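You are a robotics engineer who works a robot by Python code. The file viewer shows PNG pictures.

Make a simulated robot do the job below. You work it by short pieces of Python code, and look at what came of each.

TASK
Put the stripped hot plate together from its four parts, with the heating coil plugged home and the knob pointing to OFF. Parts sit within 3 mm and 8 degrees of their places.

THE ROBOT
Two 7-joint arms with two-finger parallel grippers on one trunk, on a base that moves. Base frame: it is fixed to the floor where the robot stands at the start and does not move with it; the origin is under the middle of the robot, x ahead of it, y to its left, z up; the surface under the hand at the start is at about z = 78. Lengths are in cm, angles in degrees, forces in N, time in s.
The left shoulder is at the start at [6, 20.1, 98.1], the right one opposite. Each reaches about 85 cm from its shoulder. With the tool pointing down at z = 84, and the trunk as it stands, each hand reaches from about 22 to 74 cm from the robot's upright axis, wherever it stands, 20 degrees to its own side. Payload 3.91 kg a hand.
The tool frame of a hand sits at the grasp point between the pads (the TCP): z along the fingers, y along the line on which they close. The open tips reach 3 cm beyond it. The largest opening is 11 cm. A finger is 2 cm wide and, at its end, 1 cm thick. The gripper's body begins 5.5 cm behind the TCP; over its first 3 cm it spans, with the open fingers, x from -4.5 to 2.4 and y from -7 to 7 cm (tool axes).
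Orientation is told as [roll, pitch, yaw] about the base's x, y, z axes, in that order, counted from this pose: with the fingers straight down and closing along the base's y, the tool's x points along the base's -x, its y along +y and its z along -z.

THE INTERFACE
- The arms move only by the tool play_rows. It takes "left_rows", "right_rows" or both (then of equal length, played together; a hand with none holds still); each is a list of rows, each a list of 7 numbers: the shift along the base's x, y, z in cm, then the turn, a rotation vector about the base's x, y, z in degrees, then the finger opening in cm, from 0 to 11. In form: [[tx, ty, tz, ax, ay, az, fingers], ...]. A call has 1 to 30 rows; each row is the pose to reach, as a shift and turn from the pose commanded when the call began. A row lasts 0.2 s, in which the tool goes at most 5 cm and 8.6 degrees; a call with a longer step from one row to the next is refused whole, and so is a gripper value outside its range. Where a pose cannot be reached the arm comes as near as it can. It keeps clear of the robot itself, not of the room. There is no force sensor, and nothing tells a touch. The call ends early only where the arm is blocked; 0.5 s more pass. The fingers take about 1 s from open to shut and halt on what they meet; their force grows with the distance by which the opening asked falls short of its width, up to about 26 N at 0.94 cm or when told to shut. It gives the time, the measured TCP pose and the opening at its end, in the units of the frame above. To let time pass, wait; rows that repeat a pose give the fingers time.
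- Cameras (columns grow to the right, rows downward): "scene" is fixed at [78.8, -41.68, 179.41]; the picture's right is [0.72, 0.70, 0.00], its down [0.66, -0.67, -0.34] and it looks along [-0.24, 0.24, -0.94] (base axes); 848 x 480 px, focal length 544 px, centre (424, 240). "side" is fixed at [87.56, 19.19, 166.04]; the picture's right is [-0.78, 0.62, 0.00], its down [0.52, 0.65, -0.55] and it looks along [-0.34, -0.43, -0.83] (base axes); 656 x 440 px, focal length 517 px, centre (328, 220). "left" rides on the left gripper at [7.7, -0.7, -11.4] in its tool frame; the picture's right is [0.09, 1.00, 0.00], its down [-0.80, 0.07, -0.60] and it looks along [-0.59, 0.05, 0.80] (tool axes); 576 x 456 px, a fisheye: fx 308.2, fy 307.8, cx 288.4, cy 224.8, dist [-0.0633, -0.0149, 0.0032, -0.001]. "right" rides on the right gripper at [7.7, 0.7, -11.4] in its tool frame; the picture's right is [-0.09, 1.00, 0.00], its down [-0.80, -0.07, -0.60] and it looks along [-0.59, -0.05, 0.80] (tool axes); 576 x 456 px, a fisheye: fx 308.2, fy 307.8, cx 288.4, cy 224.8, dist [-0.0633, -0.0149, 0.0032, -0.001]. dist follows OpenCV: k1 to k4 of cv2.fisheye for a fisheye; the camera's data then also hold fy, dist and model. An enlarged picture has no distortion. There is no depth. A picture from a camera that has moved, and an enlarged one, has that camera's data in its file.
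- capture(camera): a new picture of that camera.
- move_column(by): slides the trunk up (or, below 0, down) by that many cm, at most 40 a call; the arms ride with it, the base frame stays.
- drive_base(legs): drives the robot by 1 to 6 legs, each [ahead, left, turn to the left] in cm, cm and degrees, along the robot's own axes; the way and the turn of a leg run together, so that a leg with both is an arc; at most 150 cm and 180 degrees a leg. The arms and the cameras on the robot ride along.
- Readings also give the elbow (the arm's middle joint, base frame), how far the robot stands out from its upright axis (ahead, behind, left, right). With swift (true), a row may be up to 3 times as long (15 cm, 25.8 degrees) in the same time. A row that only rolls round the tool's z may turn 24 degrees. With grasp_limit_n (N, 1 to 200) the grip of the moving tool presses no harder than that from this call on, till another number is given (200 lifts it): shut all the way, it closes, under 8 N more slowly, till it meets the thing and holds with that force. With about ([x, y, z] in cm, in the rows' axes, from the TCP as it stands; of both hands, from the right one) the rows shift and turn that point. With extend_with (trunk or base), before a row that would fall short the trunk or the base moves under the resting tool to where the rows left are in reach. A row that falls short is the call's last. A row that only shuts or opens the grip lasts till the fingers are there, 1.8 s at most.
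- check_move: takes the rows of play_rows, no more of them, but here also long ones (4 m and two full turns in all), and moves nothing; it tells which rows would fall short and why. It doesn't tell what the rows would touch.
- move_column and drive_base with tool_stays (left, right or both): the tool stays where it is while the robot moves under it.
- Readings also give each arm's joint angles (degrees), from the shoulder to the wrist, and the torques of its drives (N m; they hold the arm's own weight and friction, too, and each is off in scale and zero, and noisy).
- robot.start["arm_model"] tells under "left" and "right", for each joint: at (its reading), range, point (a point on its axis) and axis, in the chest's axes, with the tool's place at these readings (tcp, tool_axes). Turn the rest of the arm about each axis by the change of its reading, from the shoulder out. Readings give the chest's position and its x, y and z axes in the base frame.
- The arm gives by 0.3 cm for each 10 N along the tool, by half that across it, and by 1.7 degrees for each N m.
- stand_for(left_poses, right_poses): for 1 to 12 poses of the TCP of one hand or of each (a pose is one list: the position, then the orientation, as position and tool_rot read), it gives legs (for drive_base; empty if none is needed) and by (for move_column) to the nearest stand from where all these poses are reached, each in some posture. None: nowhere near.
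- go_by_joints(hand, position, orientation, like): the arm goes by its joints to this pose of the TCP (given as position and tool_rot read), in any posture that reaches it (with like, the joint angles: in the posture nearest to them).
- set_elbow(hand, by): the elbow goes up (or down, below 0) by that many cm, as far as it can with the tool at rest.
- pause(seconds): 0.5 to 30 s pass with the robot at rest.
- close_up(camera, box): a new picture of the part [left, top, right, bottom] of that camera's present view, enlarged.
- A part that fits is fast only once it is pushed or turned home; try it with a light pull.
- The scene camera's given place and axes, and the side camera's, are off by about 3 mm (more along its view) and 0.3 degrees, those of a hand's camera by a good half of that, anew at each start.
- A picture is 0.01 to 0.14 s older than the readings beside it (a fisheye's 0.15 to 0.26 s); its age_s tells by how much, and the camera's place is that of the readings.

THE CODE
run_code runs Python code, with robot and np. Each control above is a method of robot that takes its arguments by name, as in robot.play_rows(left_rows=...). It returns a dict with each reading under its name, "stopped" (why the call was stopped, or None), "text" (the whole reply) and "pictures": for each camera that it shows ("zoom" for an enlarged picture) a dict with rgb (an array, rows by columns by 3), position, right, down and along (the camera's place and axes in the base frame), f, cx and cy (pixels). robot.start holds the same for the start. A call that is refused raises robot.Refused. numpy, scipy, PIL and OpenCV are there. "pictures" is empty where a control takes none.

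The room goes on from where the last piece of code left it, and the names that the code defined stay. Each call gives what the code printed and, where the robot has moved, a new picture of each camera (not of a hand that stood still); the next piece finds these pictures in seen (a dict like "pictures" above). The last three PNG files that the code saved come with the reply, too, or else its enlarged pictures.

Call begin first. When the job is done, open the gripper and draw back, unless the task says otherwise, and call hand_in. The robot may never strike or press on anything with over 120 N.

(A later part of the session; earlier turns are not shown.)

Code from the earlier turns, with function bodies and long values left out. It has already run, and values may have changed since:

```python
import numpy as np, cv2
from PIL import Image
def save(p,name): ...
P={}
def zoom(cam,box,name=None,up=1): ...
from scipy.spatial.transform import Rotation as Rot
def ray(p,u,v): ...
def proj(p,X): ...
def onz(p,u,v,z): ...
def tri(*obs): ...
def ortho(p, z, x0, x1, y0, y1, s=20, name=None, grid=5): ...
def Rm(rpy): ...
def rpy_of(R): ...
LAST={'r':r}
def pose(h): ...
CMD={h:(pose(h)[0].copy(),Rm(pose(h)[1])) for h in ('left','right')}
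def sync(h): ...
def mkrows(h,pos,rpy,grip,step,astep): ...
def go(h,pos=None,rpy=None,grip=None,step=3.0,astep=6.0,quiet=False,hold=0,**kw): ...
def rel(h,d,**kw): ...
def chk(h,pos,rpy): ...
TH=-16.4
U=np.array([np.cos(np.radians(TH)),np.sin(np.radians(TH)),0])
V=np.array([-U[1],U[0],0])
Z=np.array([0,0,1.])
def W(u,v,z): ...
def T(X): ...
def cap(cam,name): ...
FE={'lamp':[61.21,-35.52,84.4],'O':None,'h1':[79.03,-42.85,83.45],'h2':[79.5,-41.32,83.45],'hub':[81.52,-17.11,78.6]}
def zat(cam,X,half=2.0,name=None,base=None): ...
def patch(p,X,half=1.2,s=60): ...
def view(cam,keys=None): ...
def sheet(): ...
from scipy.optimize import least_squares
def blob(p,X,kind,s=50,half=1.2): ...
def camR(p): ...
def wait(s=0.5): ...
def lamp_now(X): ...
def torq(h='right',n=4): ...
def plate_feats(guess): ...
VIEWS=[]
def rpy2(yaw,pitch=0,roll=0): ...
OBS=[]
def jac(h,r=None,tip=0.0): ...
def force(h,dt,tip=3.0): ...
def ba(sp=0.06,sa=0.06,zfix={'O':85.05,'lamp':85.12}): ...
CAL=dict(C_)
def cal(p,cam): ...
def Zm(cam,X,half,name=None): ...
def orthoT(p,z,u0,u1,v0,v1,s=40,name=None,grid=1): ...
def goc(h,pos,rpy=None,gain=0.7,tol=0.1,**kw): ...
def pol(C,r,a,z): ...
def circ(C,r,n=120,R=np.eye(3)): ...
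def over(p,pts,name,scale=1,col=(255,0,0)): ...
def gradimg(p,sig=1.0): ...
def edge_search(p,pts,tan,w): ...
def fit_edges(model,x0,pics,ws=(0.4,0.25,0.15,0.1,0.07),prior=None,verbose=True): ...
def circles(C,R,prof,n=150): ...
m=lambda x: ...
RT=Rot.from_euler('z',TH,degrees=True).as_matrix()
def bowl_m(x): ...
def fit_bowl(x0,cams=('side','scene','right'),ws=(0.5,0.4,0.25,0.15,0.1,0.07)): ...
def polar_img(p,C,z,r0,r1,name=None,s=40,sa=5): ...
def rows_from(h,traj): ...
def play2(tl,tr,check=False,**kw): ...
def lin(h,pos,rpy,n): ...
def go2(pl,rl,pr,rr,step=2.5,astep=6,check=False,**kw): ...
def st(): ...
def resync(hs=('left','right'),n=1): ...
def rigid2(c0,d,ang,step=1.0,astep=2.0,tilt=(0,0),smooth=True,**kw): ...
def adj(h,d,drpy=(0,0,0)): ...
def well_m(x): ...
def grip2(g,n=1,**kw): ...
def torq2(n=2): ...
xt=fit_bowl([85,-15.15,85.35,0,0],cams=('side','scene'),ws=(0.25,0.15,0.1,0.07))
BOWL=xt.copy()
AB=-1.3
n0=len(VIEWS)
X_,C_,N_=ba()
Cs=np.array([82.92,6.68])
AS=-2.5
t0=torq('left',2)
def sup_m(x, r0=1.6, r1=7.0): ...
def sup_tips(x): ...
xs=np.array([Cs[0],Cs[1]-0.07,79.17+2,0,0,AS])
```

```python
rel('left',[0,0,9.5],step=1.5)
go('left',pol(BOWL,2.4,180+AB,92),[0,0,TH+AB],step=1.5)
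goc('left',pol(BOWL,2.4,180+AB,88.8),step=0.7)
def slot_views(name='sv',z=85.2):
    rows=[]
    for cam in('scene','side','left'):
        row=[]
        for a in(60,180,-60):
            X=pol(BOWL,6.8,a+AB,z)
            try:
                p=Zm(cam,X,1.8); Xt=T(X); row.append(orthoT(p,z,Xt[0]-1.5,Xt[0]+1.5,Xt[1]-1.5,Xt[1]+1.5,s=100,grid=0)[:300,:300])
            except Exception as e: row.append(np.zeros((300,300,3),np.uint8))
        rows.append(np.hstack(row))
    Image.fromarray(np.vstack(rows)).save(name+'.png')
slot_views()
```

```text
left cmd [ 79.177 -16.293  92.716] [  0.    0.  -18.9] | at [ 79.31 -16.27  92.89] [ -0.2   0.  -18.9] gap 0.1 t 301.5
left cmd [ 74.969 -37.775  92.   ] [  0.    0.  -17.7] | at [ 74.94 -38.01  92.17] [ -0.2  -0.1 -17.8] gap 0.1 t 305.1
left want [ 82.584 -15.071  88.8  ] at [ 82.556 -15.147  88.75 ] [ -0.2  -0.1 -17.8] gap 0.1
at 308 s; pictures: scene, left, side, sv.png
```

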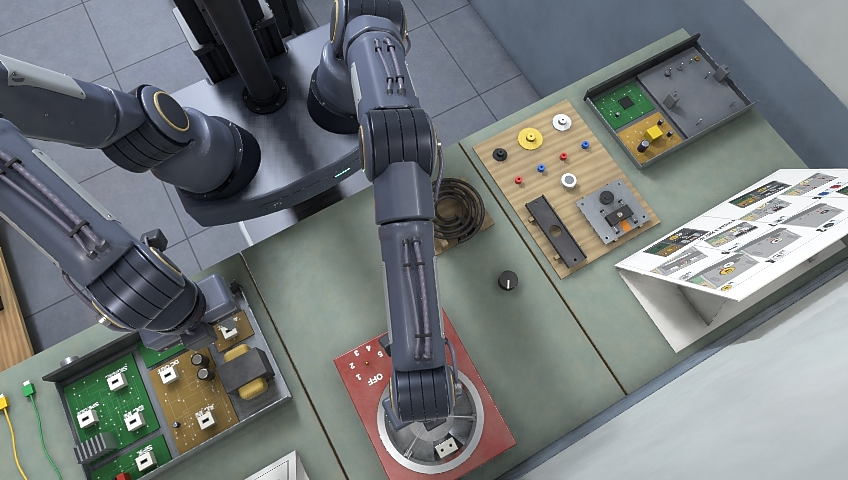

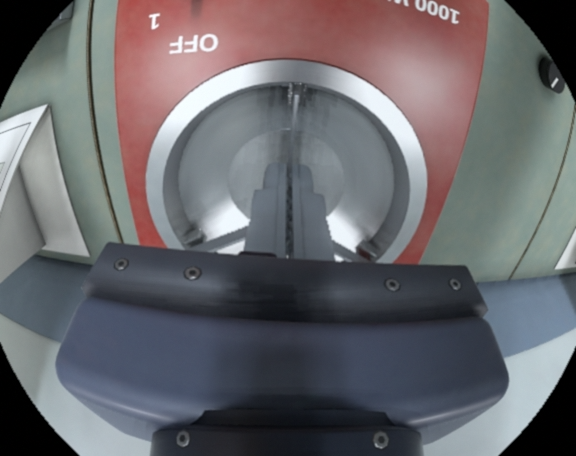

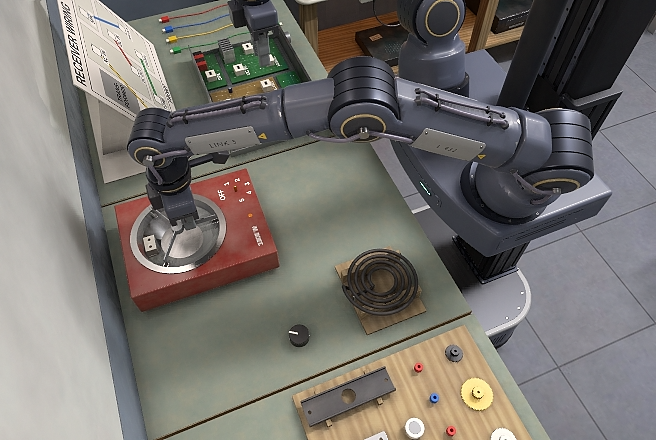

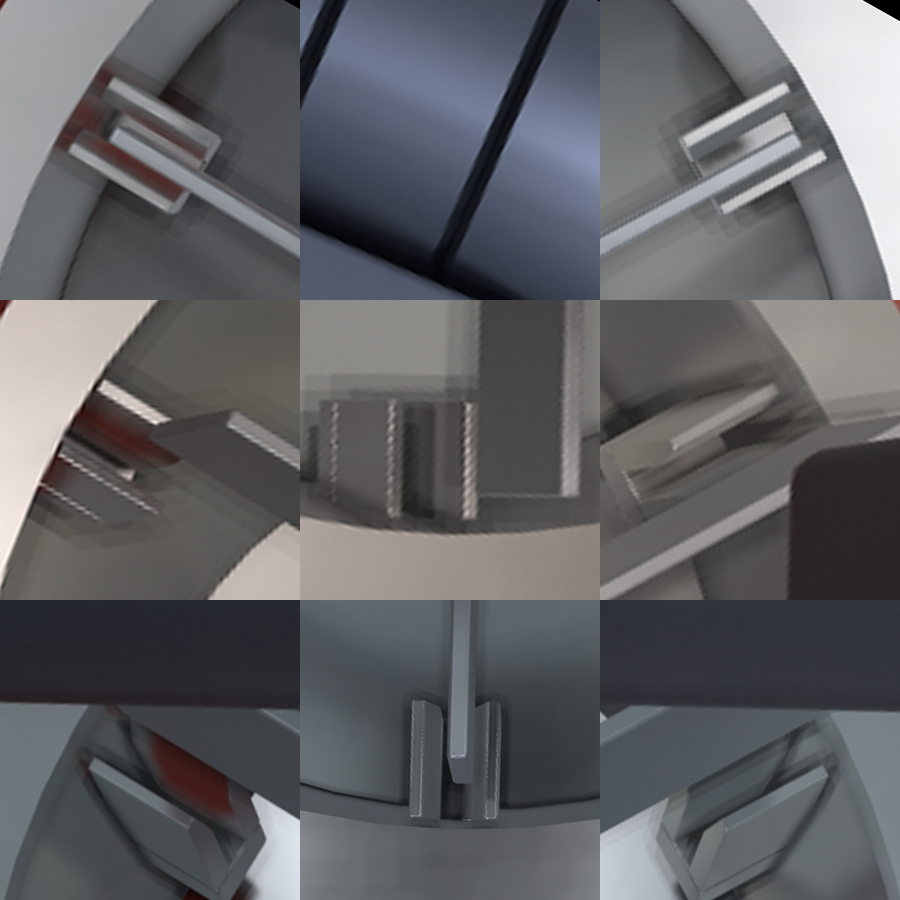

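```python
rel('left',W(0.1,0.04,-0.4),quiet=True)
def descend(h,steps,fmax=3,t0=None,lat=4):
    if t0 is None: t0=torq(h,2)
    for dz in steps:
        rel(h,[0,0,-dz],quiet=True,step=0.3); f=T(force(h,torq(h,2)-t0))
        print(T(pose(h)[0]),'cmd z',CMD[h][0][2].round(2),'f',f)
        if f[2]>fmax or np.hypot(f[0],f[1])>lat: return True
    return False
descend('left',[0.3,0.3,0.3,0.2,0.2,0.15,0.15,0.15,0.15],fmax=2)
slot_views(z=85.0)
```

```text
[ 82.683 -14.943  88.17 ] cmd z 88.05 f [ 0.041 -0.017 -0.193]
[ 82.632 -14.875  87.86 ] cmd z 87.75 f [ 0.055 -0.029 -0.004]
[ 82.557 -15.011  87.56 ] cmd z 87.45 f [-0.105  0.473  2.853]
at 314 s; pictures: scene, left, side, sv.png
```

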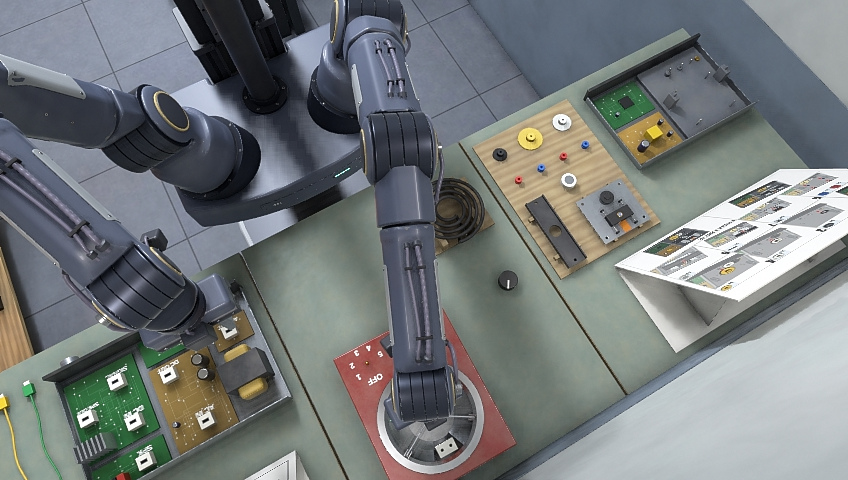

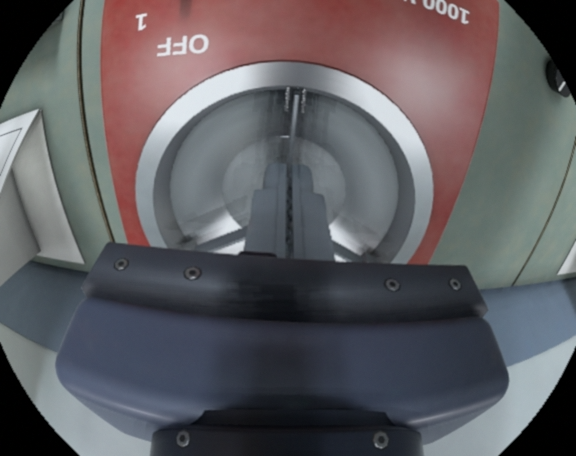

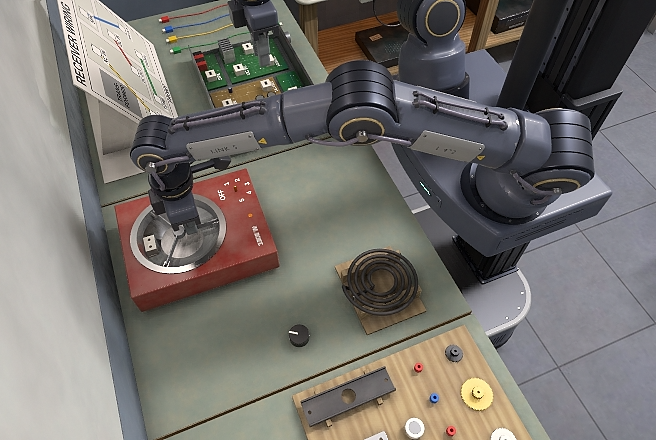

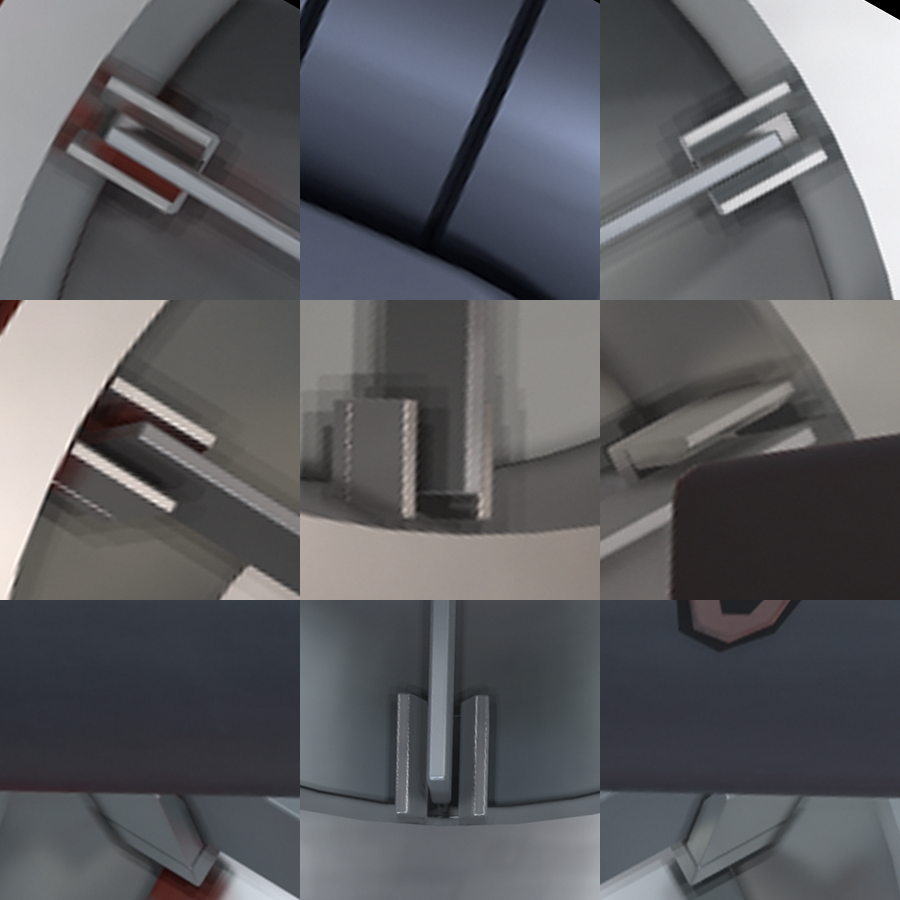

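```python
rel('left',[0,0,0.08],quiet=True)
go('left',grip=0.7,hold=2); go('left',grip=2.0,hold=1); wait(0.5)
rel('left',[0,0,4],step=0.8)
go('left',W(70,-5,100),[0,0,TH])
go('left',W(60,24,106),[0,0,TH],grip=11); wait(1)
slot_views(z=85.3)
Zm('scene',W(85,-15.2,85),9,'sS');Zm('side',W(85,-15.2,85),9,'sD')
Image.fromarray(np.hstack([orthoT(P[k],85.45,76,94,-24,-6,s=40) for k in('sS','sD')])).save('so.png')
```

```text
left cmd [ 75.068 -37.656  87.531] [  0.    0.  -17.7] | at [ 75.1  -37.73  87.4 ] [ -0.2   0.  -17.9] gap 0.8 t 315.7
left cmd [ 75.068 -37.656  87.531] [  0.    0.  -17.7] | at [ 75.05 -37.7   87.43] [ -0.1   0.  -17.9] gap 2.02 t 316.7
left cmd [ 75.068 -37.656  91.531] [  0.    0.  -17.7] | at [ 74.98 -37.81  91.6 ] [ -0.1   0.  -17.9] gap 2.02 t 318.6
left cmd [ 65.74 -24.56 100.  ] [  0.    0.  -16.4] | at [ 65.79 -24.71 100.28] [  0.   -0.4 -16.4] gap 2.02 t 320.5
left cmd [ 64.335   6.083 106.   ] [  0.    0.  -16.4] | at [ 64.39   6.09 105.98] [ -0.1   0.1 -16.4] gap 10.99 t 323.8
at 325 s; pictures: scene, left, side, sS.png, sD.png, so.png
```

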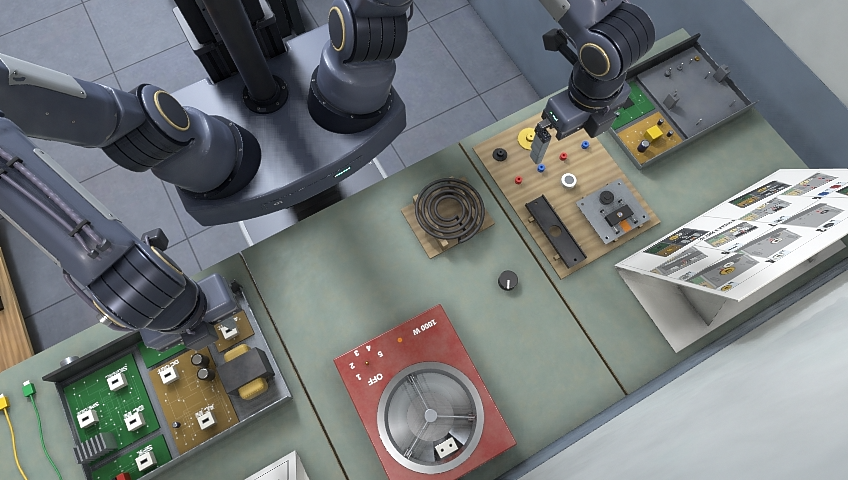

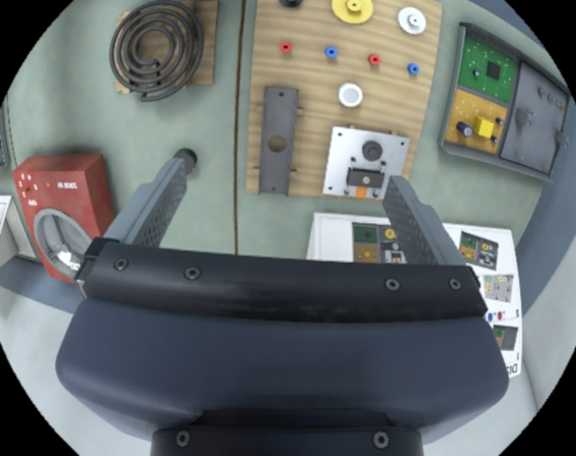

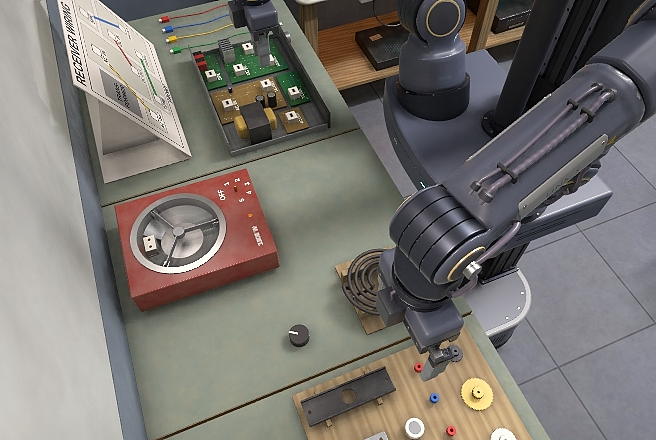

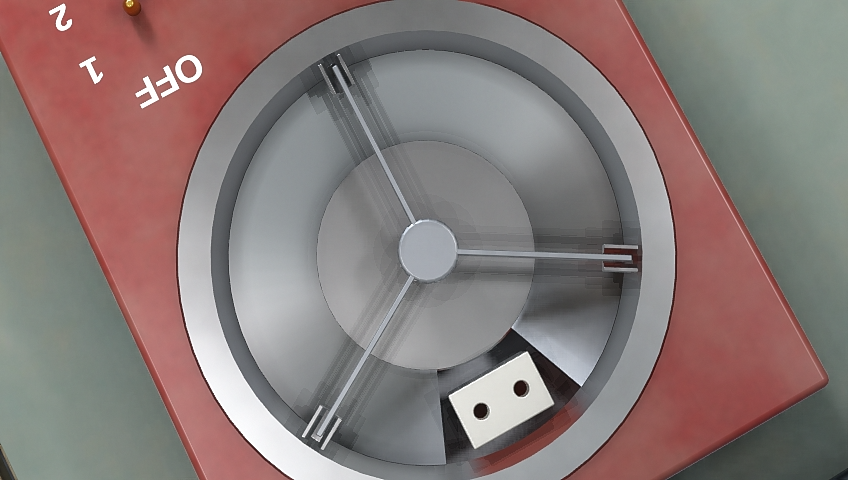

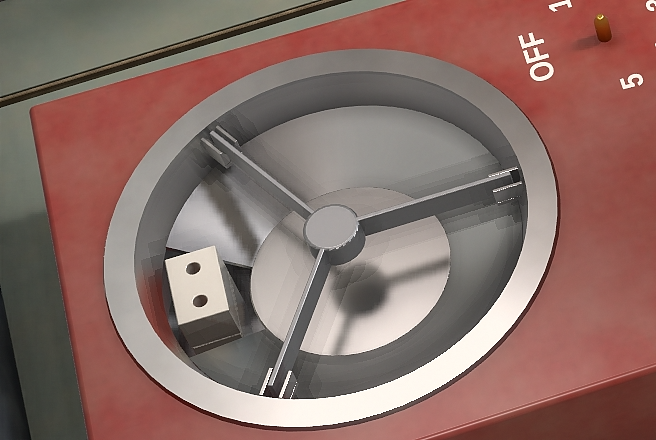

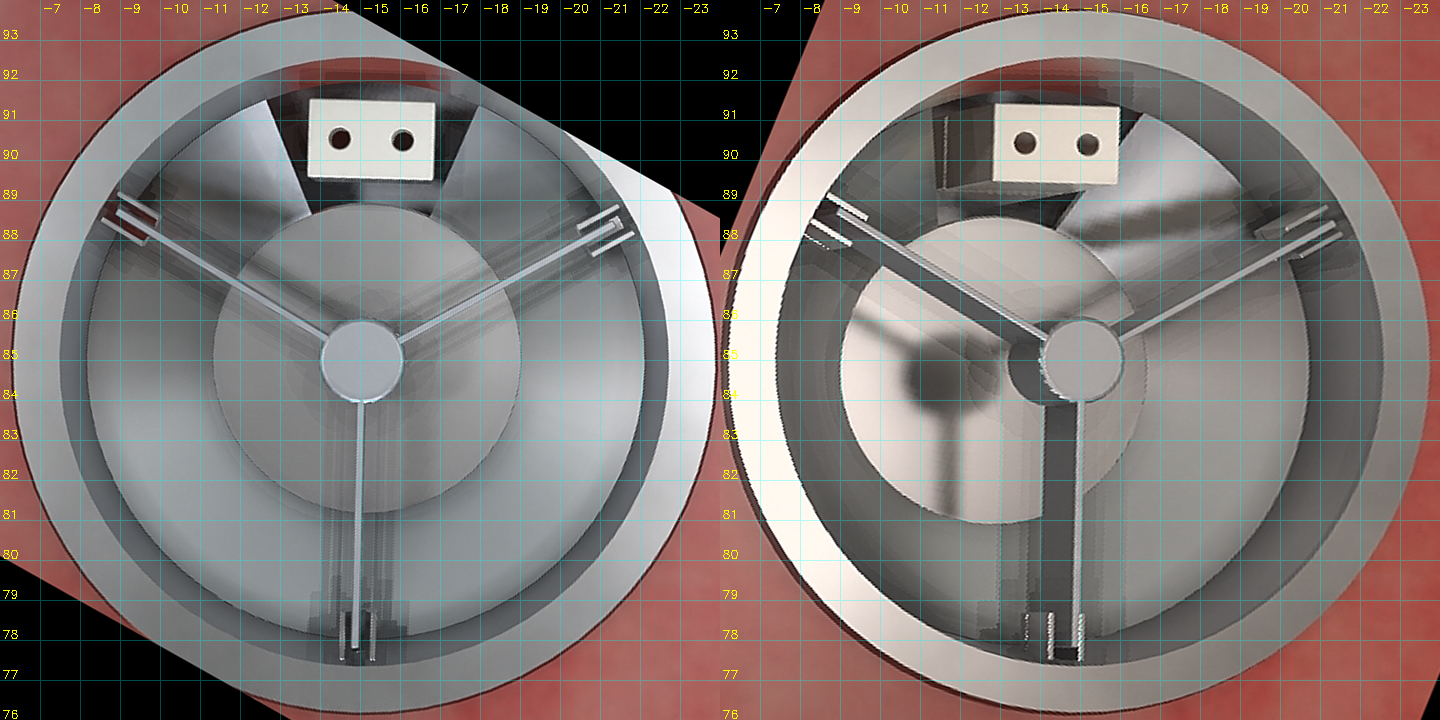

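```python
go('left',W(61,7,97),[0,0,TH]); wait(1)
Zm('left',W(53,7,82),9,'cL')
chk('left',W(64,3,92),rpy2(-135))
go('left',W(66,6,96),rpy2(-70)); 
go('left',W(64,5,90),rpy2(-140)); wait(1)
Zm('left',W(58.5,7,80.5),4,'cL2')
go('left',W(66,6,98),rpy2(-70)); go('left',W(50,32,108),[0,0,TH]); wait(1)
Zm('scene',W(53,7,82),8,'cS');Zm('side',W(53,7,82),8,'cD')
Image.fromarray(np.hstack([orthoT(P[k],82.0,45,62,-1.5,15.5,s=36) for k in('cL','cS','cD')])).save('co.png')
save(P['cL2'],'cL2b.png')
```

```text
left cmd [ 60.495 -10.508  97.   ] [  0.    0.  -16.4] | at [ 60.59 -10.36  96.93] [ -0.1   0.1 -16.4] gap 10.99 t 327.3
every row is in reach
left cmd [ 65.009 -12.879  96.   ] [  0.    0.  -86.4] | at [ 65.1  -12.88  96.16] [  0.2  -0.3 -86.4] gap 10.99 t 331.2
left cmd [ 62.808 -13.273  90.   ] [   0.     0.  -156.4] | at [ 62.92 -13.22  90.  ] [  -0.2   -0.4 -156.1] gap 10.99 t 334.1
left cmd [ 65.009 -12.879  98.   ] [  0.    0.  -86.4] | at [ 65.05 -12.83  98.03] [  0.1  -0.1 -86.3] gap 10.99 t 337.8
left cmd [ 57.001  16.581 108.   ] [  0.    0.  -16.4] | at [ 56.95  16.56 108.2 ] [  0.    0.1 -16.4] gap 10.99 t 341.3
at 342 s; pictures: scene, left, side, cD.png, co.png, cL2b.png
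```

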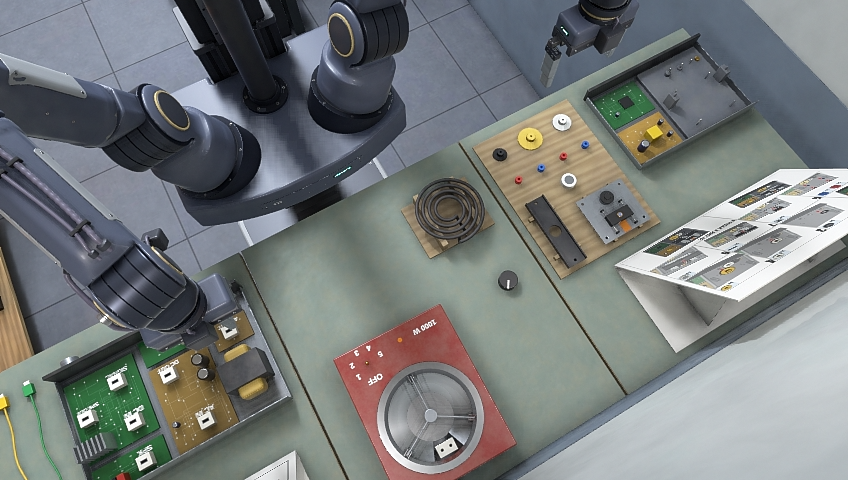

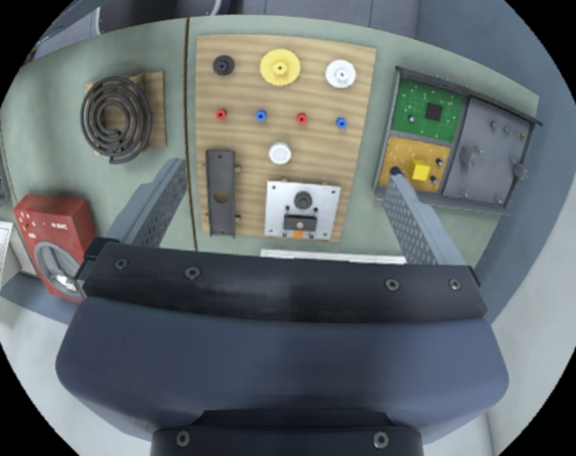

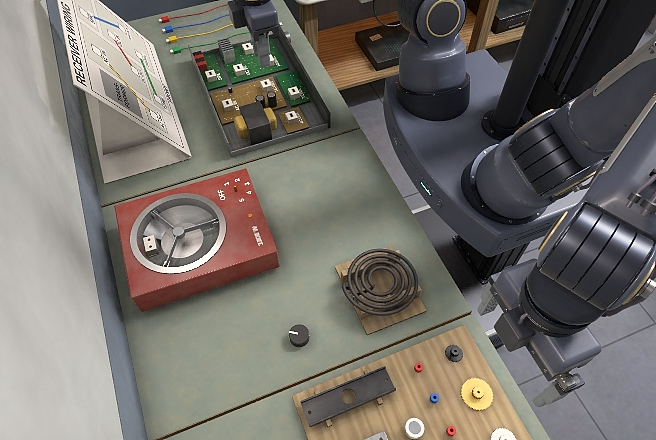

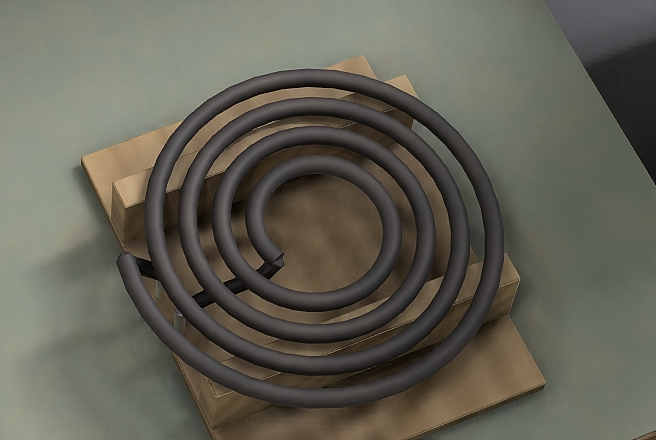

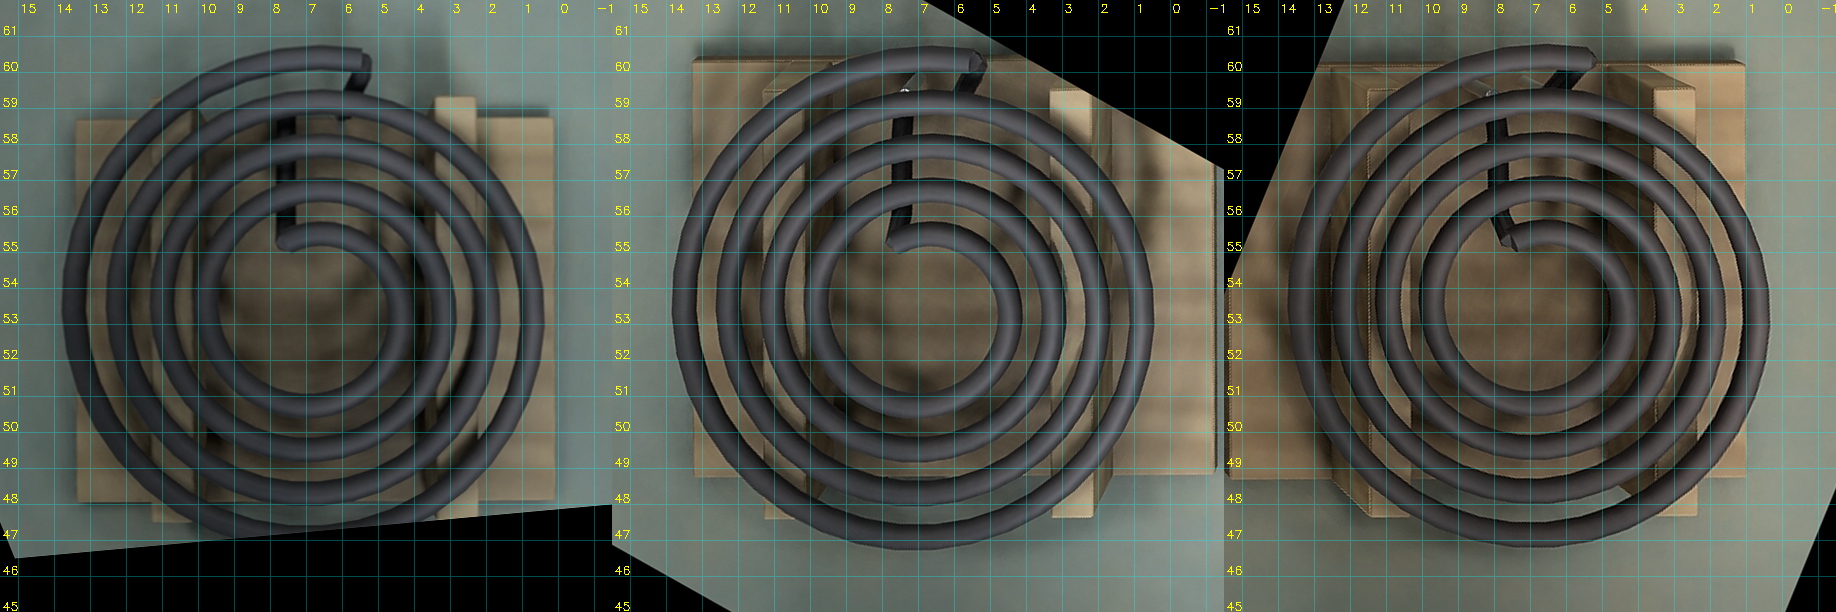

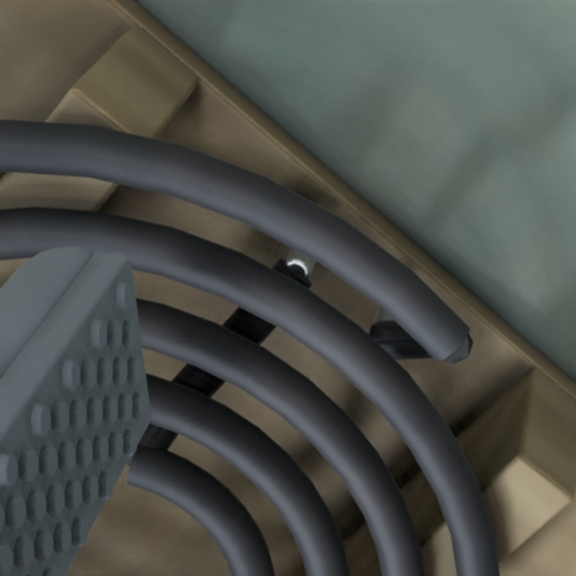

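```python
def Rx3(x): return RT@Rot.from_rotvec([x[3],x[4],0],degrees=True).as_matrix()@Rot.from_euler('z',x[5],degrees=True).as_matrix()
def spiral(sp,n=400,a0=10,a1=-1440-5):
    a=np.radians(np.linspace(a0,a1,n)); r_=sp[0]-sp[1]*a/(2*np.pi)
    Pt=np.stack([r_*np.cos(a),r_*np.sin(a),0*a],1); dr=-sp[1]/(2*np.pi)
    Tn=np.stack([dr*np.cos(a)-r_*np.sin(a),dr*np.sin(a)+r_*np.cos(a),0*a],1); Tn/=np.linalg.norm(Tn,axis=1)[:,None]
    return Pt,Tn
def coil_m(x,p,sp):
    Pt,Tn=spiral(sp); R=Rx3(x); Pt=Pt@R.T+W(*x[:3]); Tn=Tn@R.T
    n_=np.cross(Tn,Pt-p['position']); n_/=np.linalg.norm(n_,axis=1)[:,None]
    return np.vstack([Pt+sp[2]*n_,Pt-sp[2]*n_]),np.vstack([Tn,Tn])
def fit_edges2(model,x0,pics,ws=(0.2,0.15,0.1,0.07),prior=None):
    x=np.array(x0,float)
    for wcm in ws:
        data=[]
        for p in pics:
            pts,tan=model(x,p)
            sc=p['f']/np.mean((pts-p['position'])@p['along']) if 'dist' not in p else p['f']/np.mean(np.linalg.norm(pts-p['position'],axis=1))
            q,n,ok=edge_search(p,pts,tan,max(wcm*sc,1.5)); data.append((p,q,n,ok,sc))
        def res(x):
            out=[((proj(p,model(x,p)[0])-q)*n).sum(1)[ok]/sc for p,q,n,ok,sc in data]
            if prior is not None: out.append(prior(x))
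            return np.concatenate(out)
        s=least_squares(res,x,loss='cauchy',f_scale=wcm/3); x=s.x
    print('n',len(s.fun),'med',np.median(np.abs(s.fun)).round(4),'inl',np.mean(np.abs(s.fun)<0.03).round(2))
    return x
m=lambda x,p: coil_m([x[0],x[1],x[2],x[3],x[4],0],p,x[5:8])
xc=fit_edges2(m,[53.5,6.8,82.0,0,0,2.0,1.22,0.33],[P['cL'],P['cS'],P['cD']]); print(xc)
SP=xc[5:8]; XC=np.array([*xc[:5],0])
Image.fromarray(np.hstack([over(P[k],coil_m(XC,P[k],SP)[0],None)[:440] for k in('cL','cS')])).save('fit.png')
go('right',W(56,-25,108),[0,0,TH])
LAST['r']=robot.move_column(by=7)
LAST['r']=robot.drive_base(legs=[[0,17,0],[4,0,0]]); print(LAST['r']['stopped'],LAST['r']['robot x, y, heading'],T(LAST['r']['chest position'])); wait(2); sync('left'); sync('right'); st()
```

```text
n 2169 med 0.0189 inl 0.7
[53.474  6.805 82.095  0.101  0.71   2.057  1.22   0.338]
right cmd [ 46.663 -39.794 108.   ] [  0.    0.  -16.4] | at [ 46.47 -39.76 108.16] [  0.2  -0.3 -16.3] gap 2.3 t 344.3
None [23.15, -3.24, -16.0] [ 23.125   3.668 111.11 ]
left cmd [ 53.824  49.146 115.2  ] at [ 53.824  49.146 115.2  ] [  0.    0.1 -16.3] gap 10.99
right cmd [ 59.928  -7.755 115.1  ] at [ 59.928  -7.755 115.1  ] [  0.1  -0.3 -16.2] gap 2.3
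at 350 s; pictures: scene, right, left, side, fit.png
```

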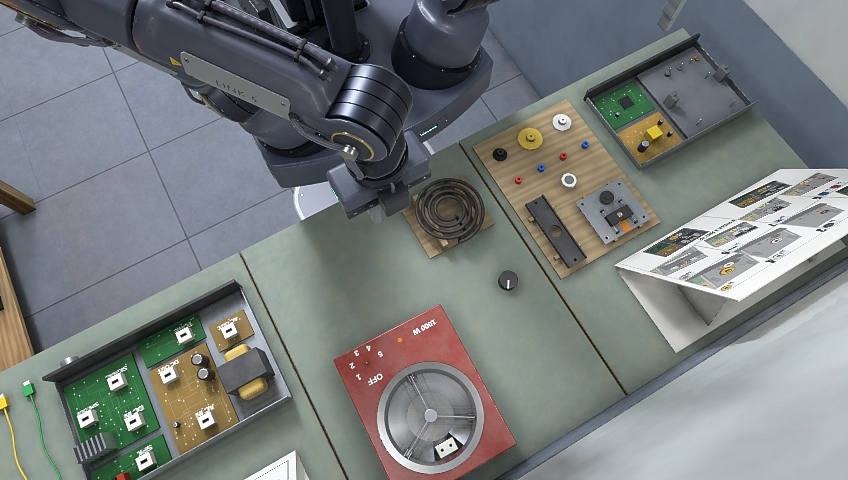

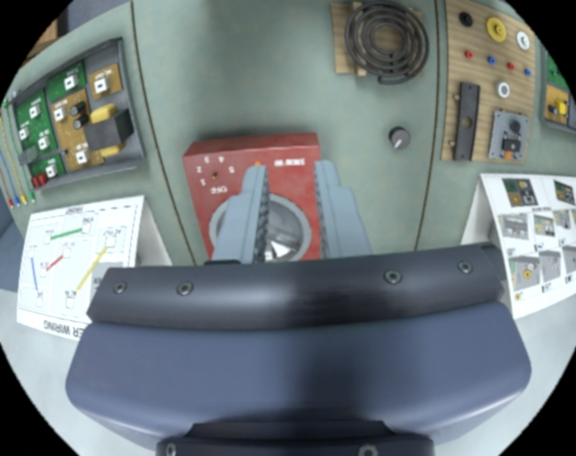

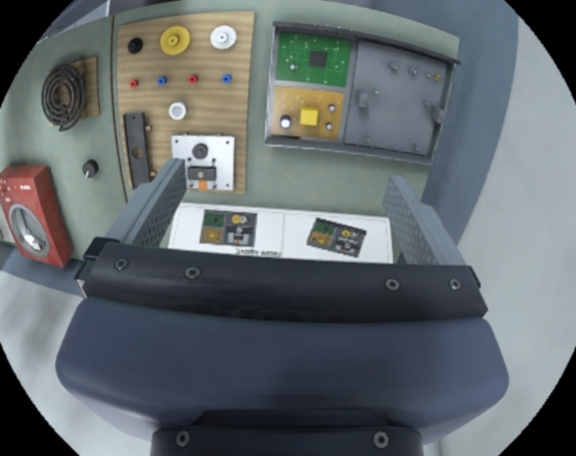

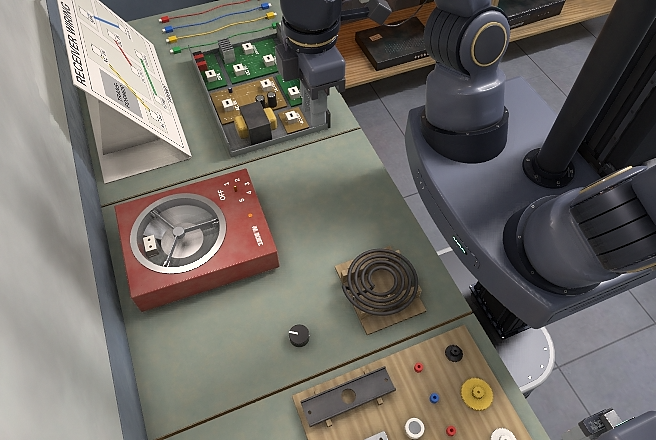

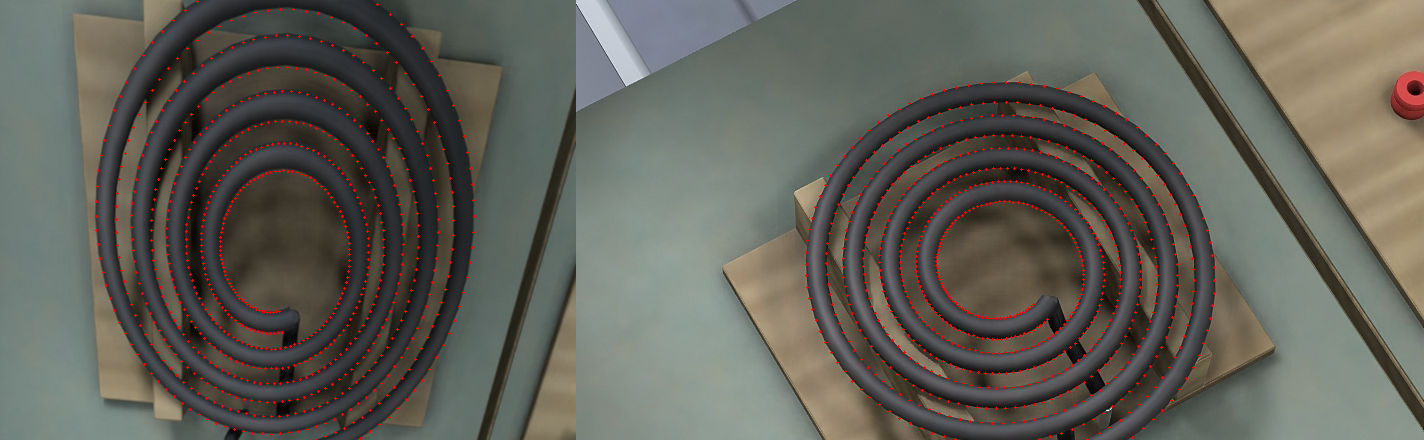

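```python
XC[3:5]=0; XC[2]=82.05
go('left',W(58,36,110),[0,0,TH])
gpt=pol(XC,4.40,0,84.45)
go('right',gpt+[0,0,16],[0,0,TH+90],grip=7.4)
chk('right',pol(BOWL,4.4,AB,88.2),[0,0,TH+90+AB])
go('right',gpt+[0,0,3],step=1.5); wait(0.5)
goc('right',gpt,step=0.6)
Zm('right',W(57.9,6.8,82),5,'g1');Zm('side',W(56,6.8,82),7,'g2');
print(T(LAST['r']['chest position']),LAST['r']['right_joint angles'])
```

```text
left cmd [ 65.805  18.159 110.   ] [  0.    0.  -16.4] | at [ 65.86  18.11 109.89] [  0.2   0.  -16.3] gap 10.99 t 351.5
right cmd [ 57.441  -9.812 100.45 ] [ 0.   0.  73.6] | at [ 57.49  -9.88 100.3 ] [ 0.3 -0.1 73.9] gap 7.34 t 355.0
every row is in reach
right cmd [57.441 -9.812 87.45 ] [ 0.   0.  73.6] | at [57.46 -9.85 87.45] [ 0.2 -0.2 73.8] gap 7.34 t 357.1
right want [57.874  6.805 84.45 ] at [57.893  6.74  84.35 ] [ 0.2 -0.2 73.7] gap 7.34
[ 23.141   3.579 111.07 ] [-16.1, 62.7, 21.6, 109.7, -64.9, 41.0, -0.1]
at 361 s; pictures: scene, right, left, side, g1.png, g2.png
```

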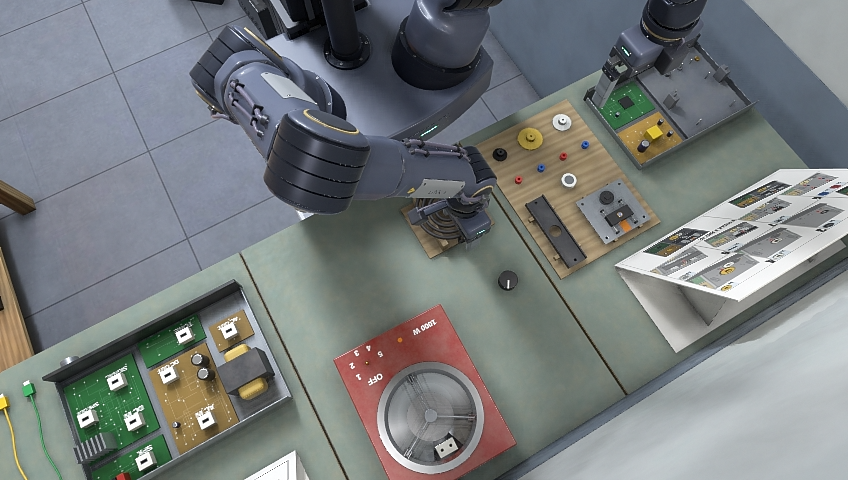

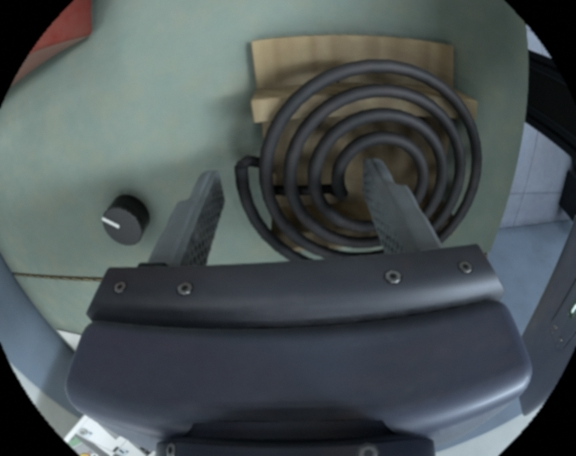

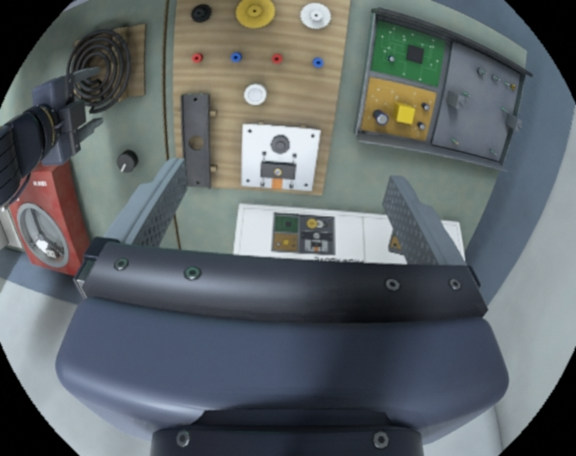

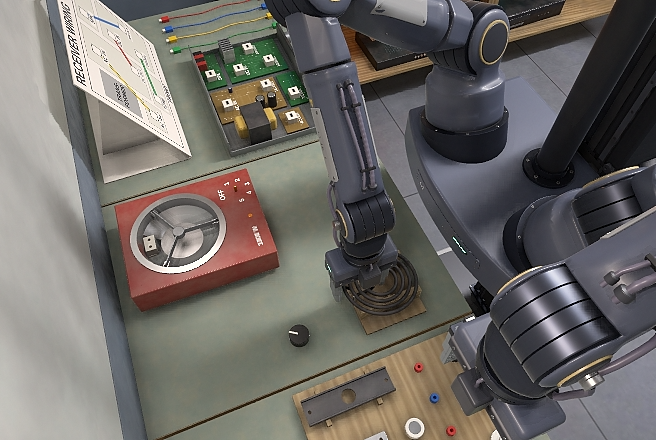

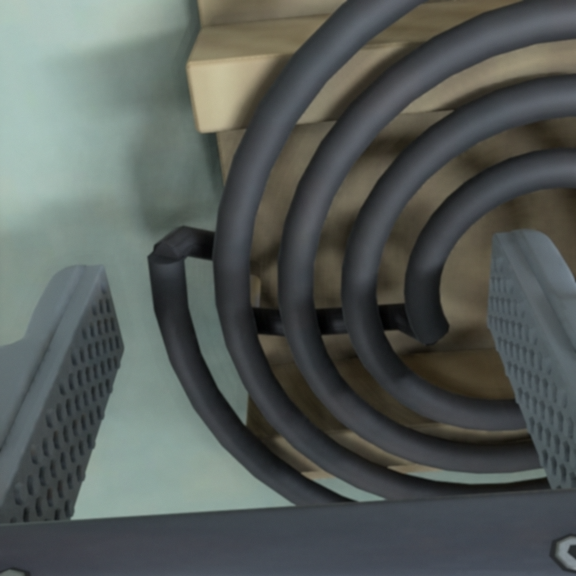

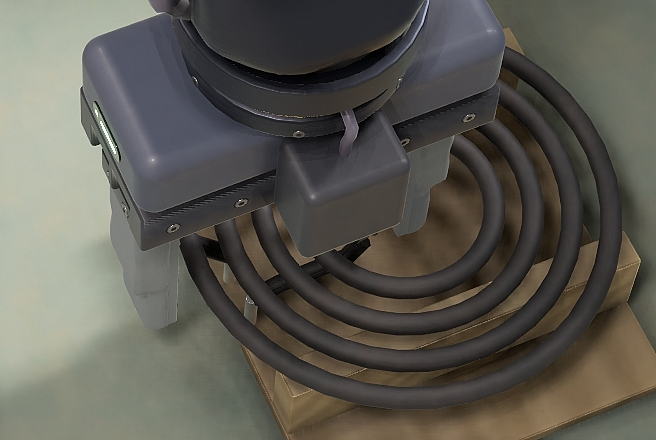

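```python
def fit_coil(x0,cams=('right','side','scene'),ws=(0.2,0.15,0.1,0.07),name='fit',lock=None):
    pics=[Zm(c,W(*x0[:3]),8) if c in('side','scene') else cal(robot.capture(camera=c)['pictures'][c],c) for c in cams]
    a0=x0[5]
    x=fit_edges2(lambda x,p:coil_m(x,p,SP),x0,pics,ws=ws,prior=lambda x:np.array([(x[5]-a0)*(lock or 0.02)]))
    ims=[over(p,coil_m(x,p,SP)[0][::2],None) for p in pics]
    if name: Image.fromarray(np.hstack([cv2.resize(i,(int(i.shape[1]*480/i.shape[0]),480)) for i in ims])).save(name+'.png')
    return x
x0=fit_coil(XC,cams=('right','side'),lock=5); print(x0)
tfree=torq('right',2)
go('right',grip=6.3); go('right',grip=0,grasp_limit_n=7); wait(0.5); print(LAST['r']['right_finger_gap'])
go('right',grip=0,grasp_limit_n=200,hold=3); wait(0.5)
x1=fit_coil(x0,cams=('right','side')); print(x1)
rel('right',[0,0,1.0],step=0.3); wait(1)
x2=fit_coil(x1+[0,0,1,0,0,0],cams=('right','side')); print(x2)
wait(3)
x2=fit_coil(x2,cams=('right','side')); print(x2,LAST['r']['right_finger_gap'],T(pose('right')[0]))
print(T(force('right',torq('right',2)-tfree)))
```

```text
n 1199 med 0.0157 inl 0.76
[53.474  6.768 81.995 -0.021  0.351 -0.   ]
right cmd [57.505 -9.715 84.506] [ 0.   0.  73.6] | at [57.48 -9.91 84.4 ] [ 0.3 -0.1 73.7] gap 6.24 t 362.3
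right cmd [57.505 -9.715 84.506] [ 0.   0.  73.6] | at [57.49 -9.86 84.36] [ 0.1  0.2 73.5] gap 5.77 t 363.1
5.77
right cmd [57.505 -9.715 84.506] [ 0.   0.  73.6] | at [57.47 -9.86 84.37] [ 0.2  0.3 73.5] gap 5.64 t 364.5
n 1021 med 0.0188 inl 0.67
[ 53.613   6.711  82.025   0.698   1.147 -11.167]
right cmd [57.505 -9.715 85.506] [ 0.   0.  73.6] | at [57.53 -9.72 85.39] [ 0.1  0.3 73.5] gap 5.64 t 366.1
n 1033 med 0.0188 inl 0.65
[ 53.678   6.69   82.892   0.955   1.394 -11.263]
n 1034 med 0.02 inl 0.68
[ 53.68    6.692  82.882   1.023   1.394 -11.547] 5.64 [57.946  6.912 85.37 ]
[ 0.206  0.09  -1.722]
at 371 s; pictures: scene, right, side, fit.png
```

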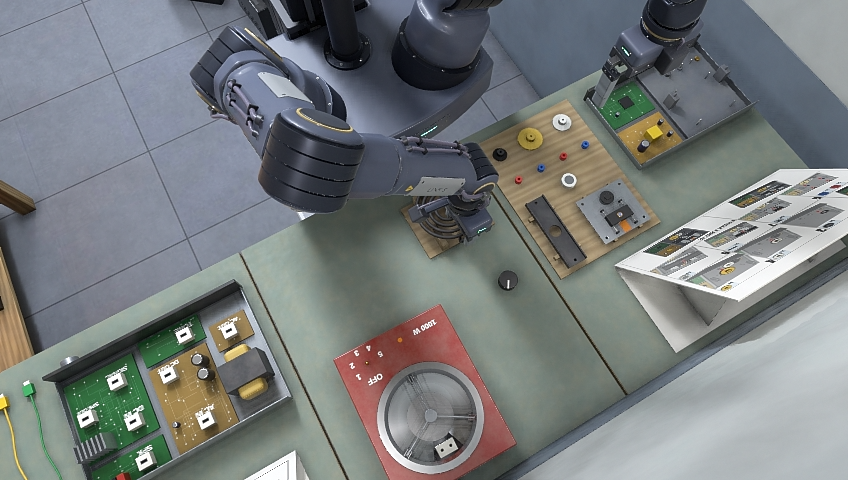

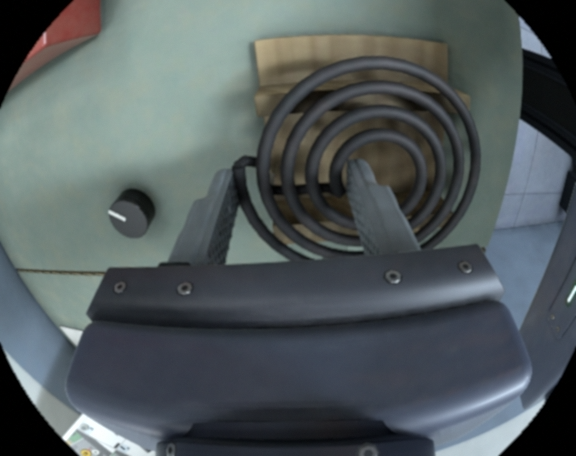

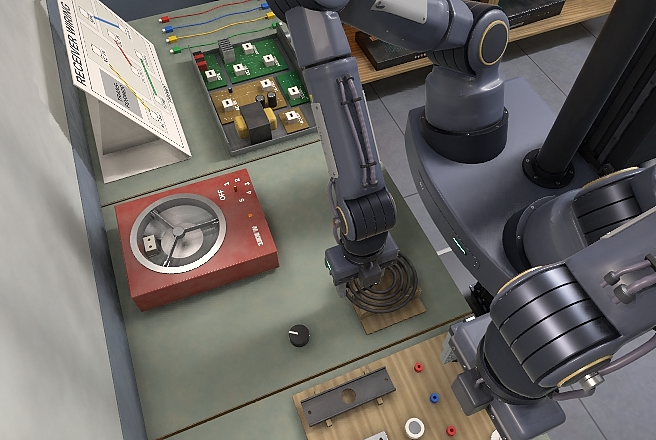

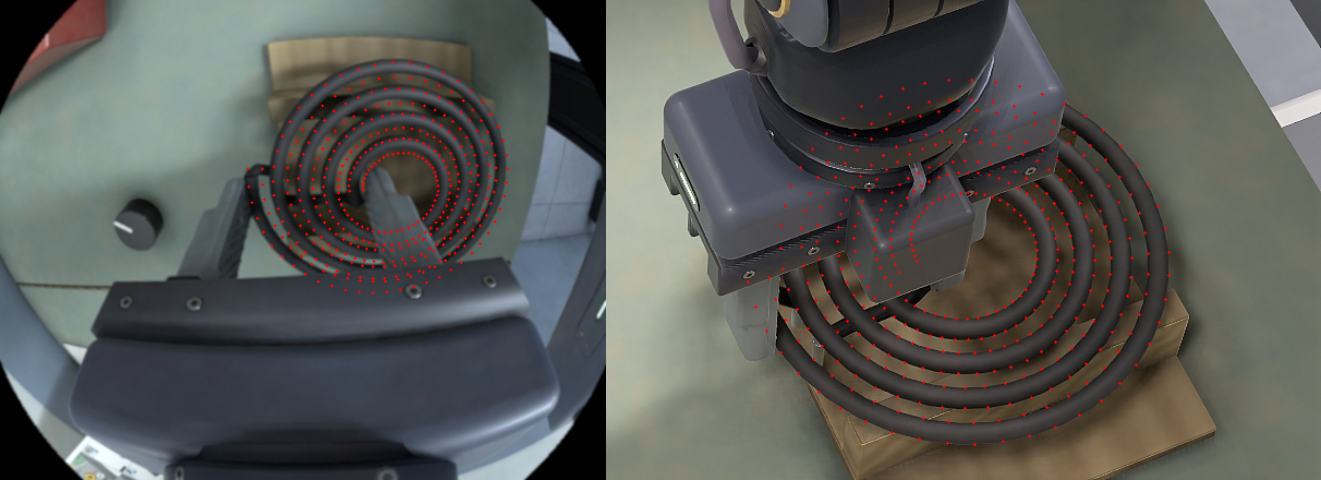

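```python
rel('right',[0,0,3.5],step=0.6)
rel('right',[0,0,6],step=1.2)
go('right',pol(BOWL,4.40,AB,95),[0,0,TH+90+AB],step=1.2)
goc('right',pol(BOWL,4.40,AB,91.5),step=0.7)
print(LAST['r']['right_finger_gap'],T(LAST['r']['chest position']))
def obs_pose(X,az,el,D,pitch):
    # camera at distance D from X, seen from azimuth az (bench frame), elevation el; tool pitched up by pitch
    e=np.cos(np.radians(az))*U+np.sin(np.radians(az))*V
    cam=np.array(X)+D*(np.cos(np.radians(el))*e+np.sin(np.radians(el))*Z)
    R=Rot.from_euler('z',TH+az+180,degrees=True).as_matrix()@Rm([0,-pitch,0])
    return cam-R@np.array([7.7,-0.7,-11.4]),rpy_of(R)
HM=(np.array(FE['h1'])+np.array(FE['h2']))/2
for az in(90,120,60):
    p_,r_=obs_pose(HM,az,25,30,40); print(T(p_),r_); chk('left',p_,r_)
```

```text
right cmd [57.505 -9.715 89.006] [ 0.   0.  73.6] | at [57.59 -9.74 88.82] [ 0.1  0.3 73.5] gap 5.64 t 372.7
right cmd [57.505 -9.715 95.006] [ 0.   0.  73.6] | at [57.42 -9.76 95.02] [ 0.1  0.3 73.5] gap 5.64 t 374.2
right cmd [ 81.447 -39.842  95.   ] [ 0.   0.  72.3] | at [ 81.44 -39.96  94.88] [-0.1  0.2 72.2] gap 5.64 t 382.2
right want [ 89.382 -15.226  91.5  ] at [ 89.386 -15.264  91.52 ] [-0.1  0.2 72.2] gap 5.64
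5.64 [ 23.238   3.639 111.   ]
[91.271 -1.28  93.13 ] [   0.   -40.  -106.4]
every row is in reach
[84.196 -2.801 93.13 ] [  0.  -40.  -76.4]
every row is in reach
[98.159 -3.501 93.13 ] [   0.   -40.  -136.4]
left hand would fall short: row 1 (row 1: joint 4 at its end (1 is at the shoulder); short by 11.9 cm and 25.0 degrees; no clear posture reaches the last pose from here; it does with the base 20.0 cm ahead and 0.0 to the left; with extend_with the robot looks for a place from which the rows are in reach)
at 385 s; pictures: scene, right, side
```

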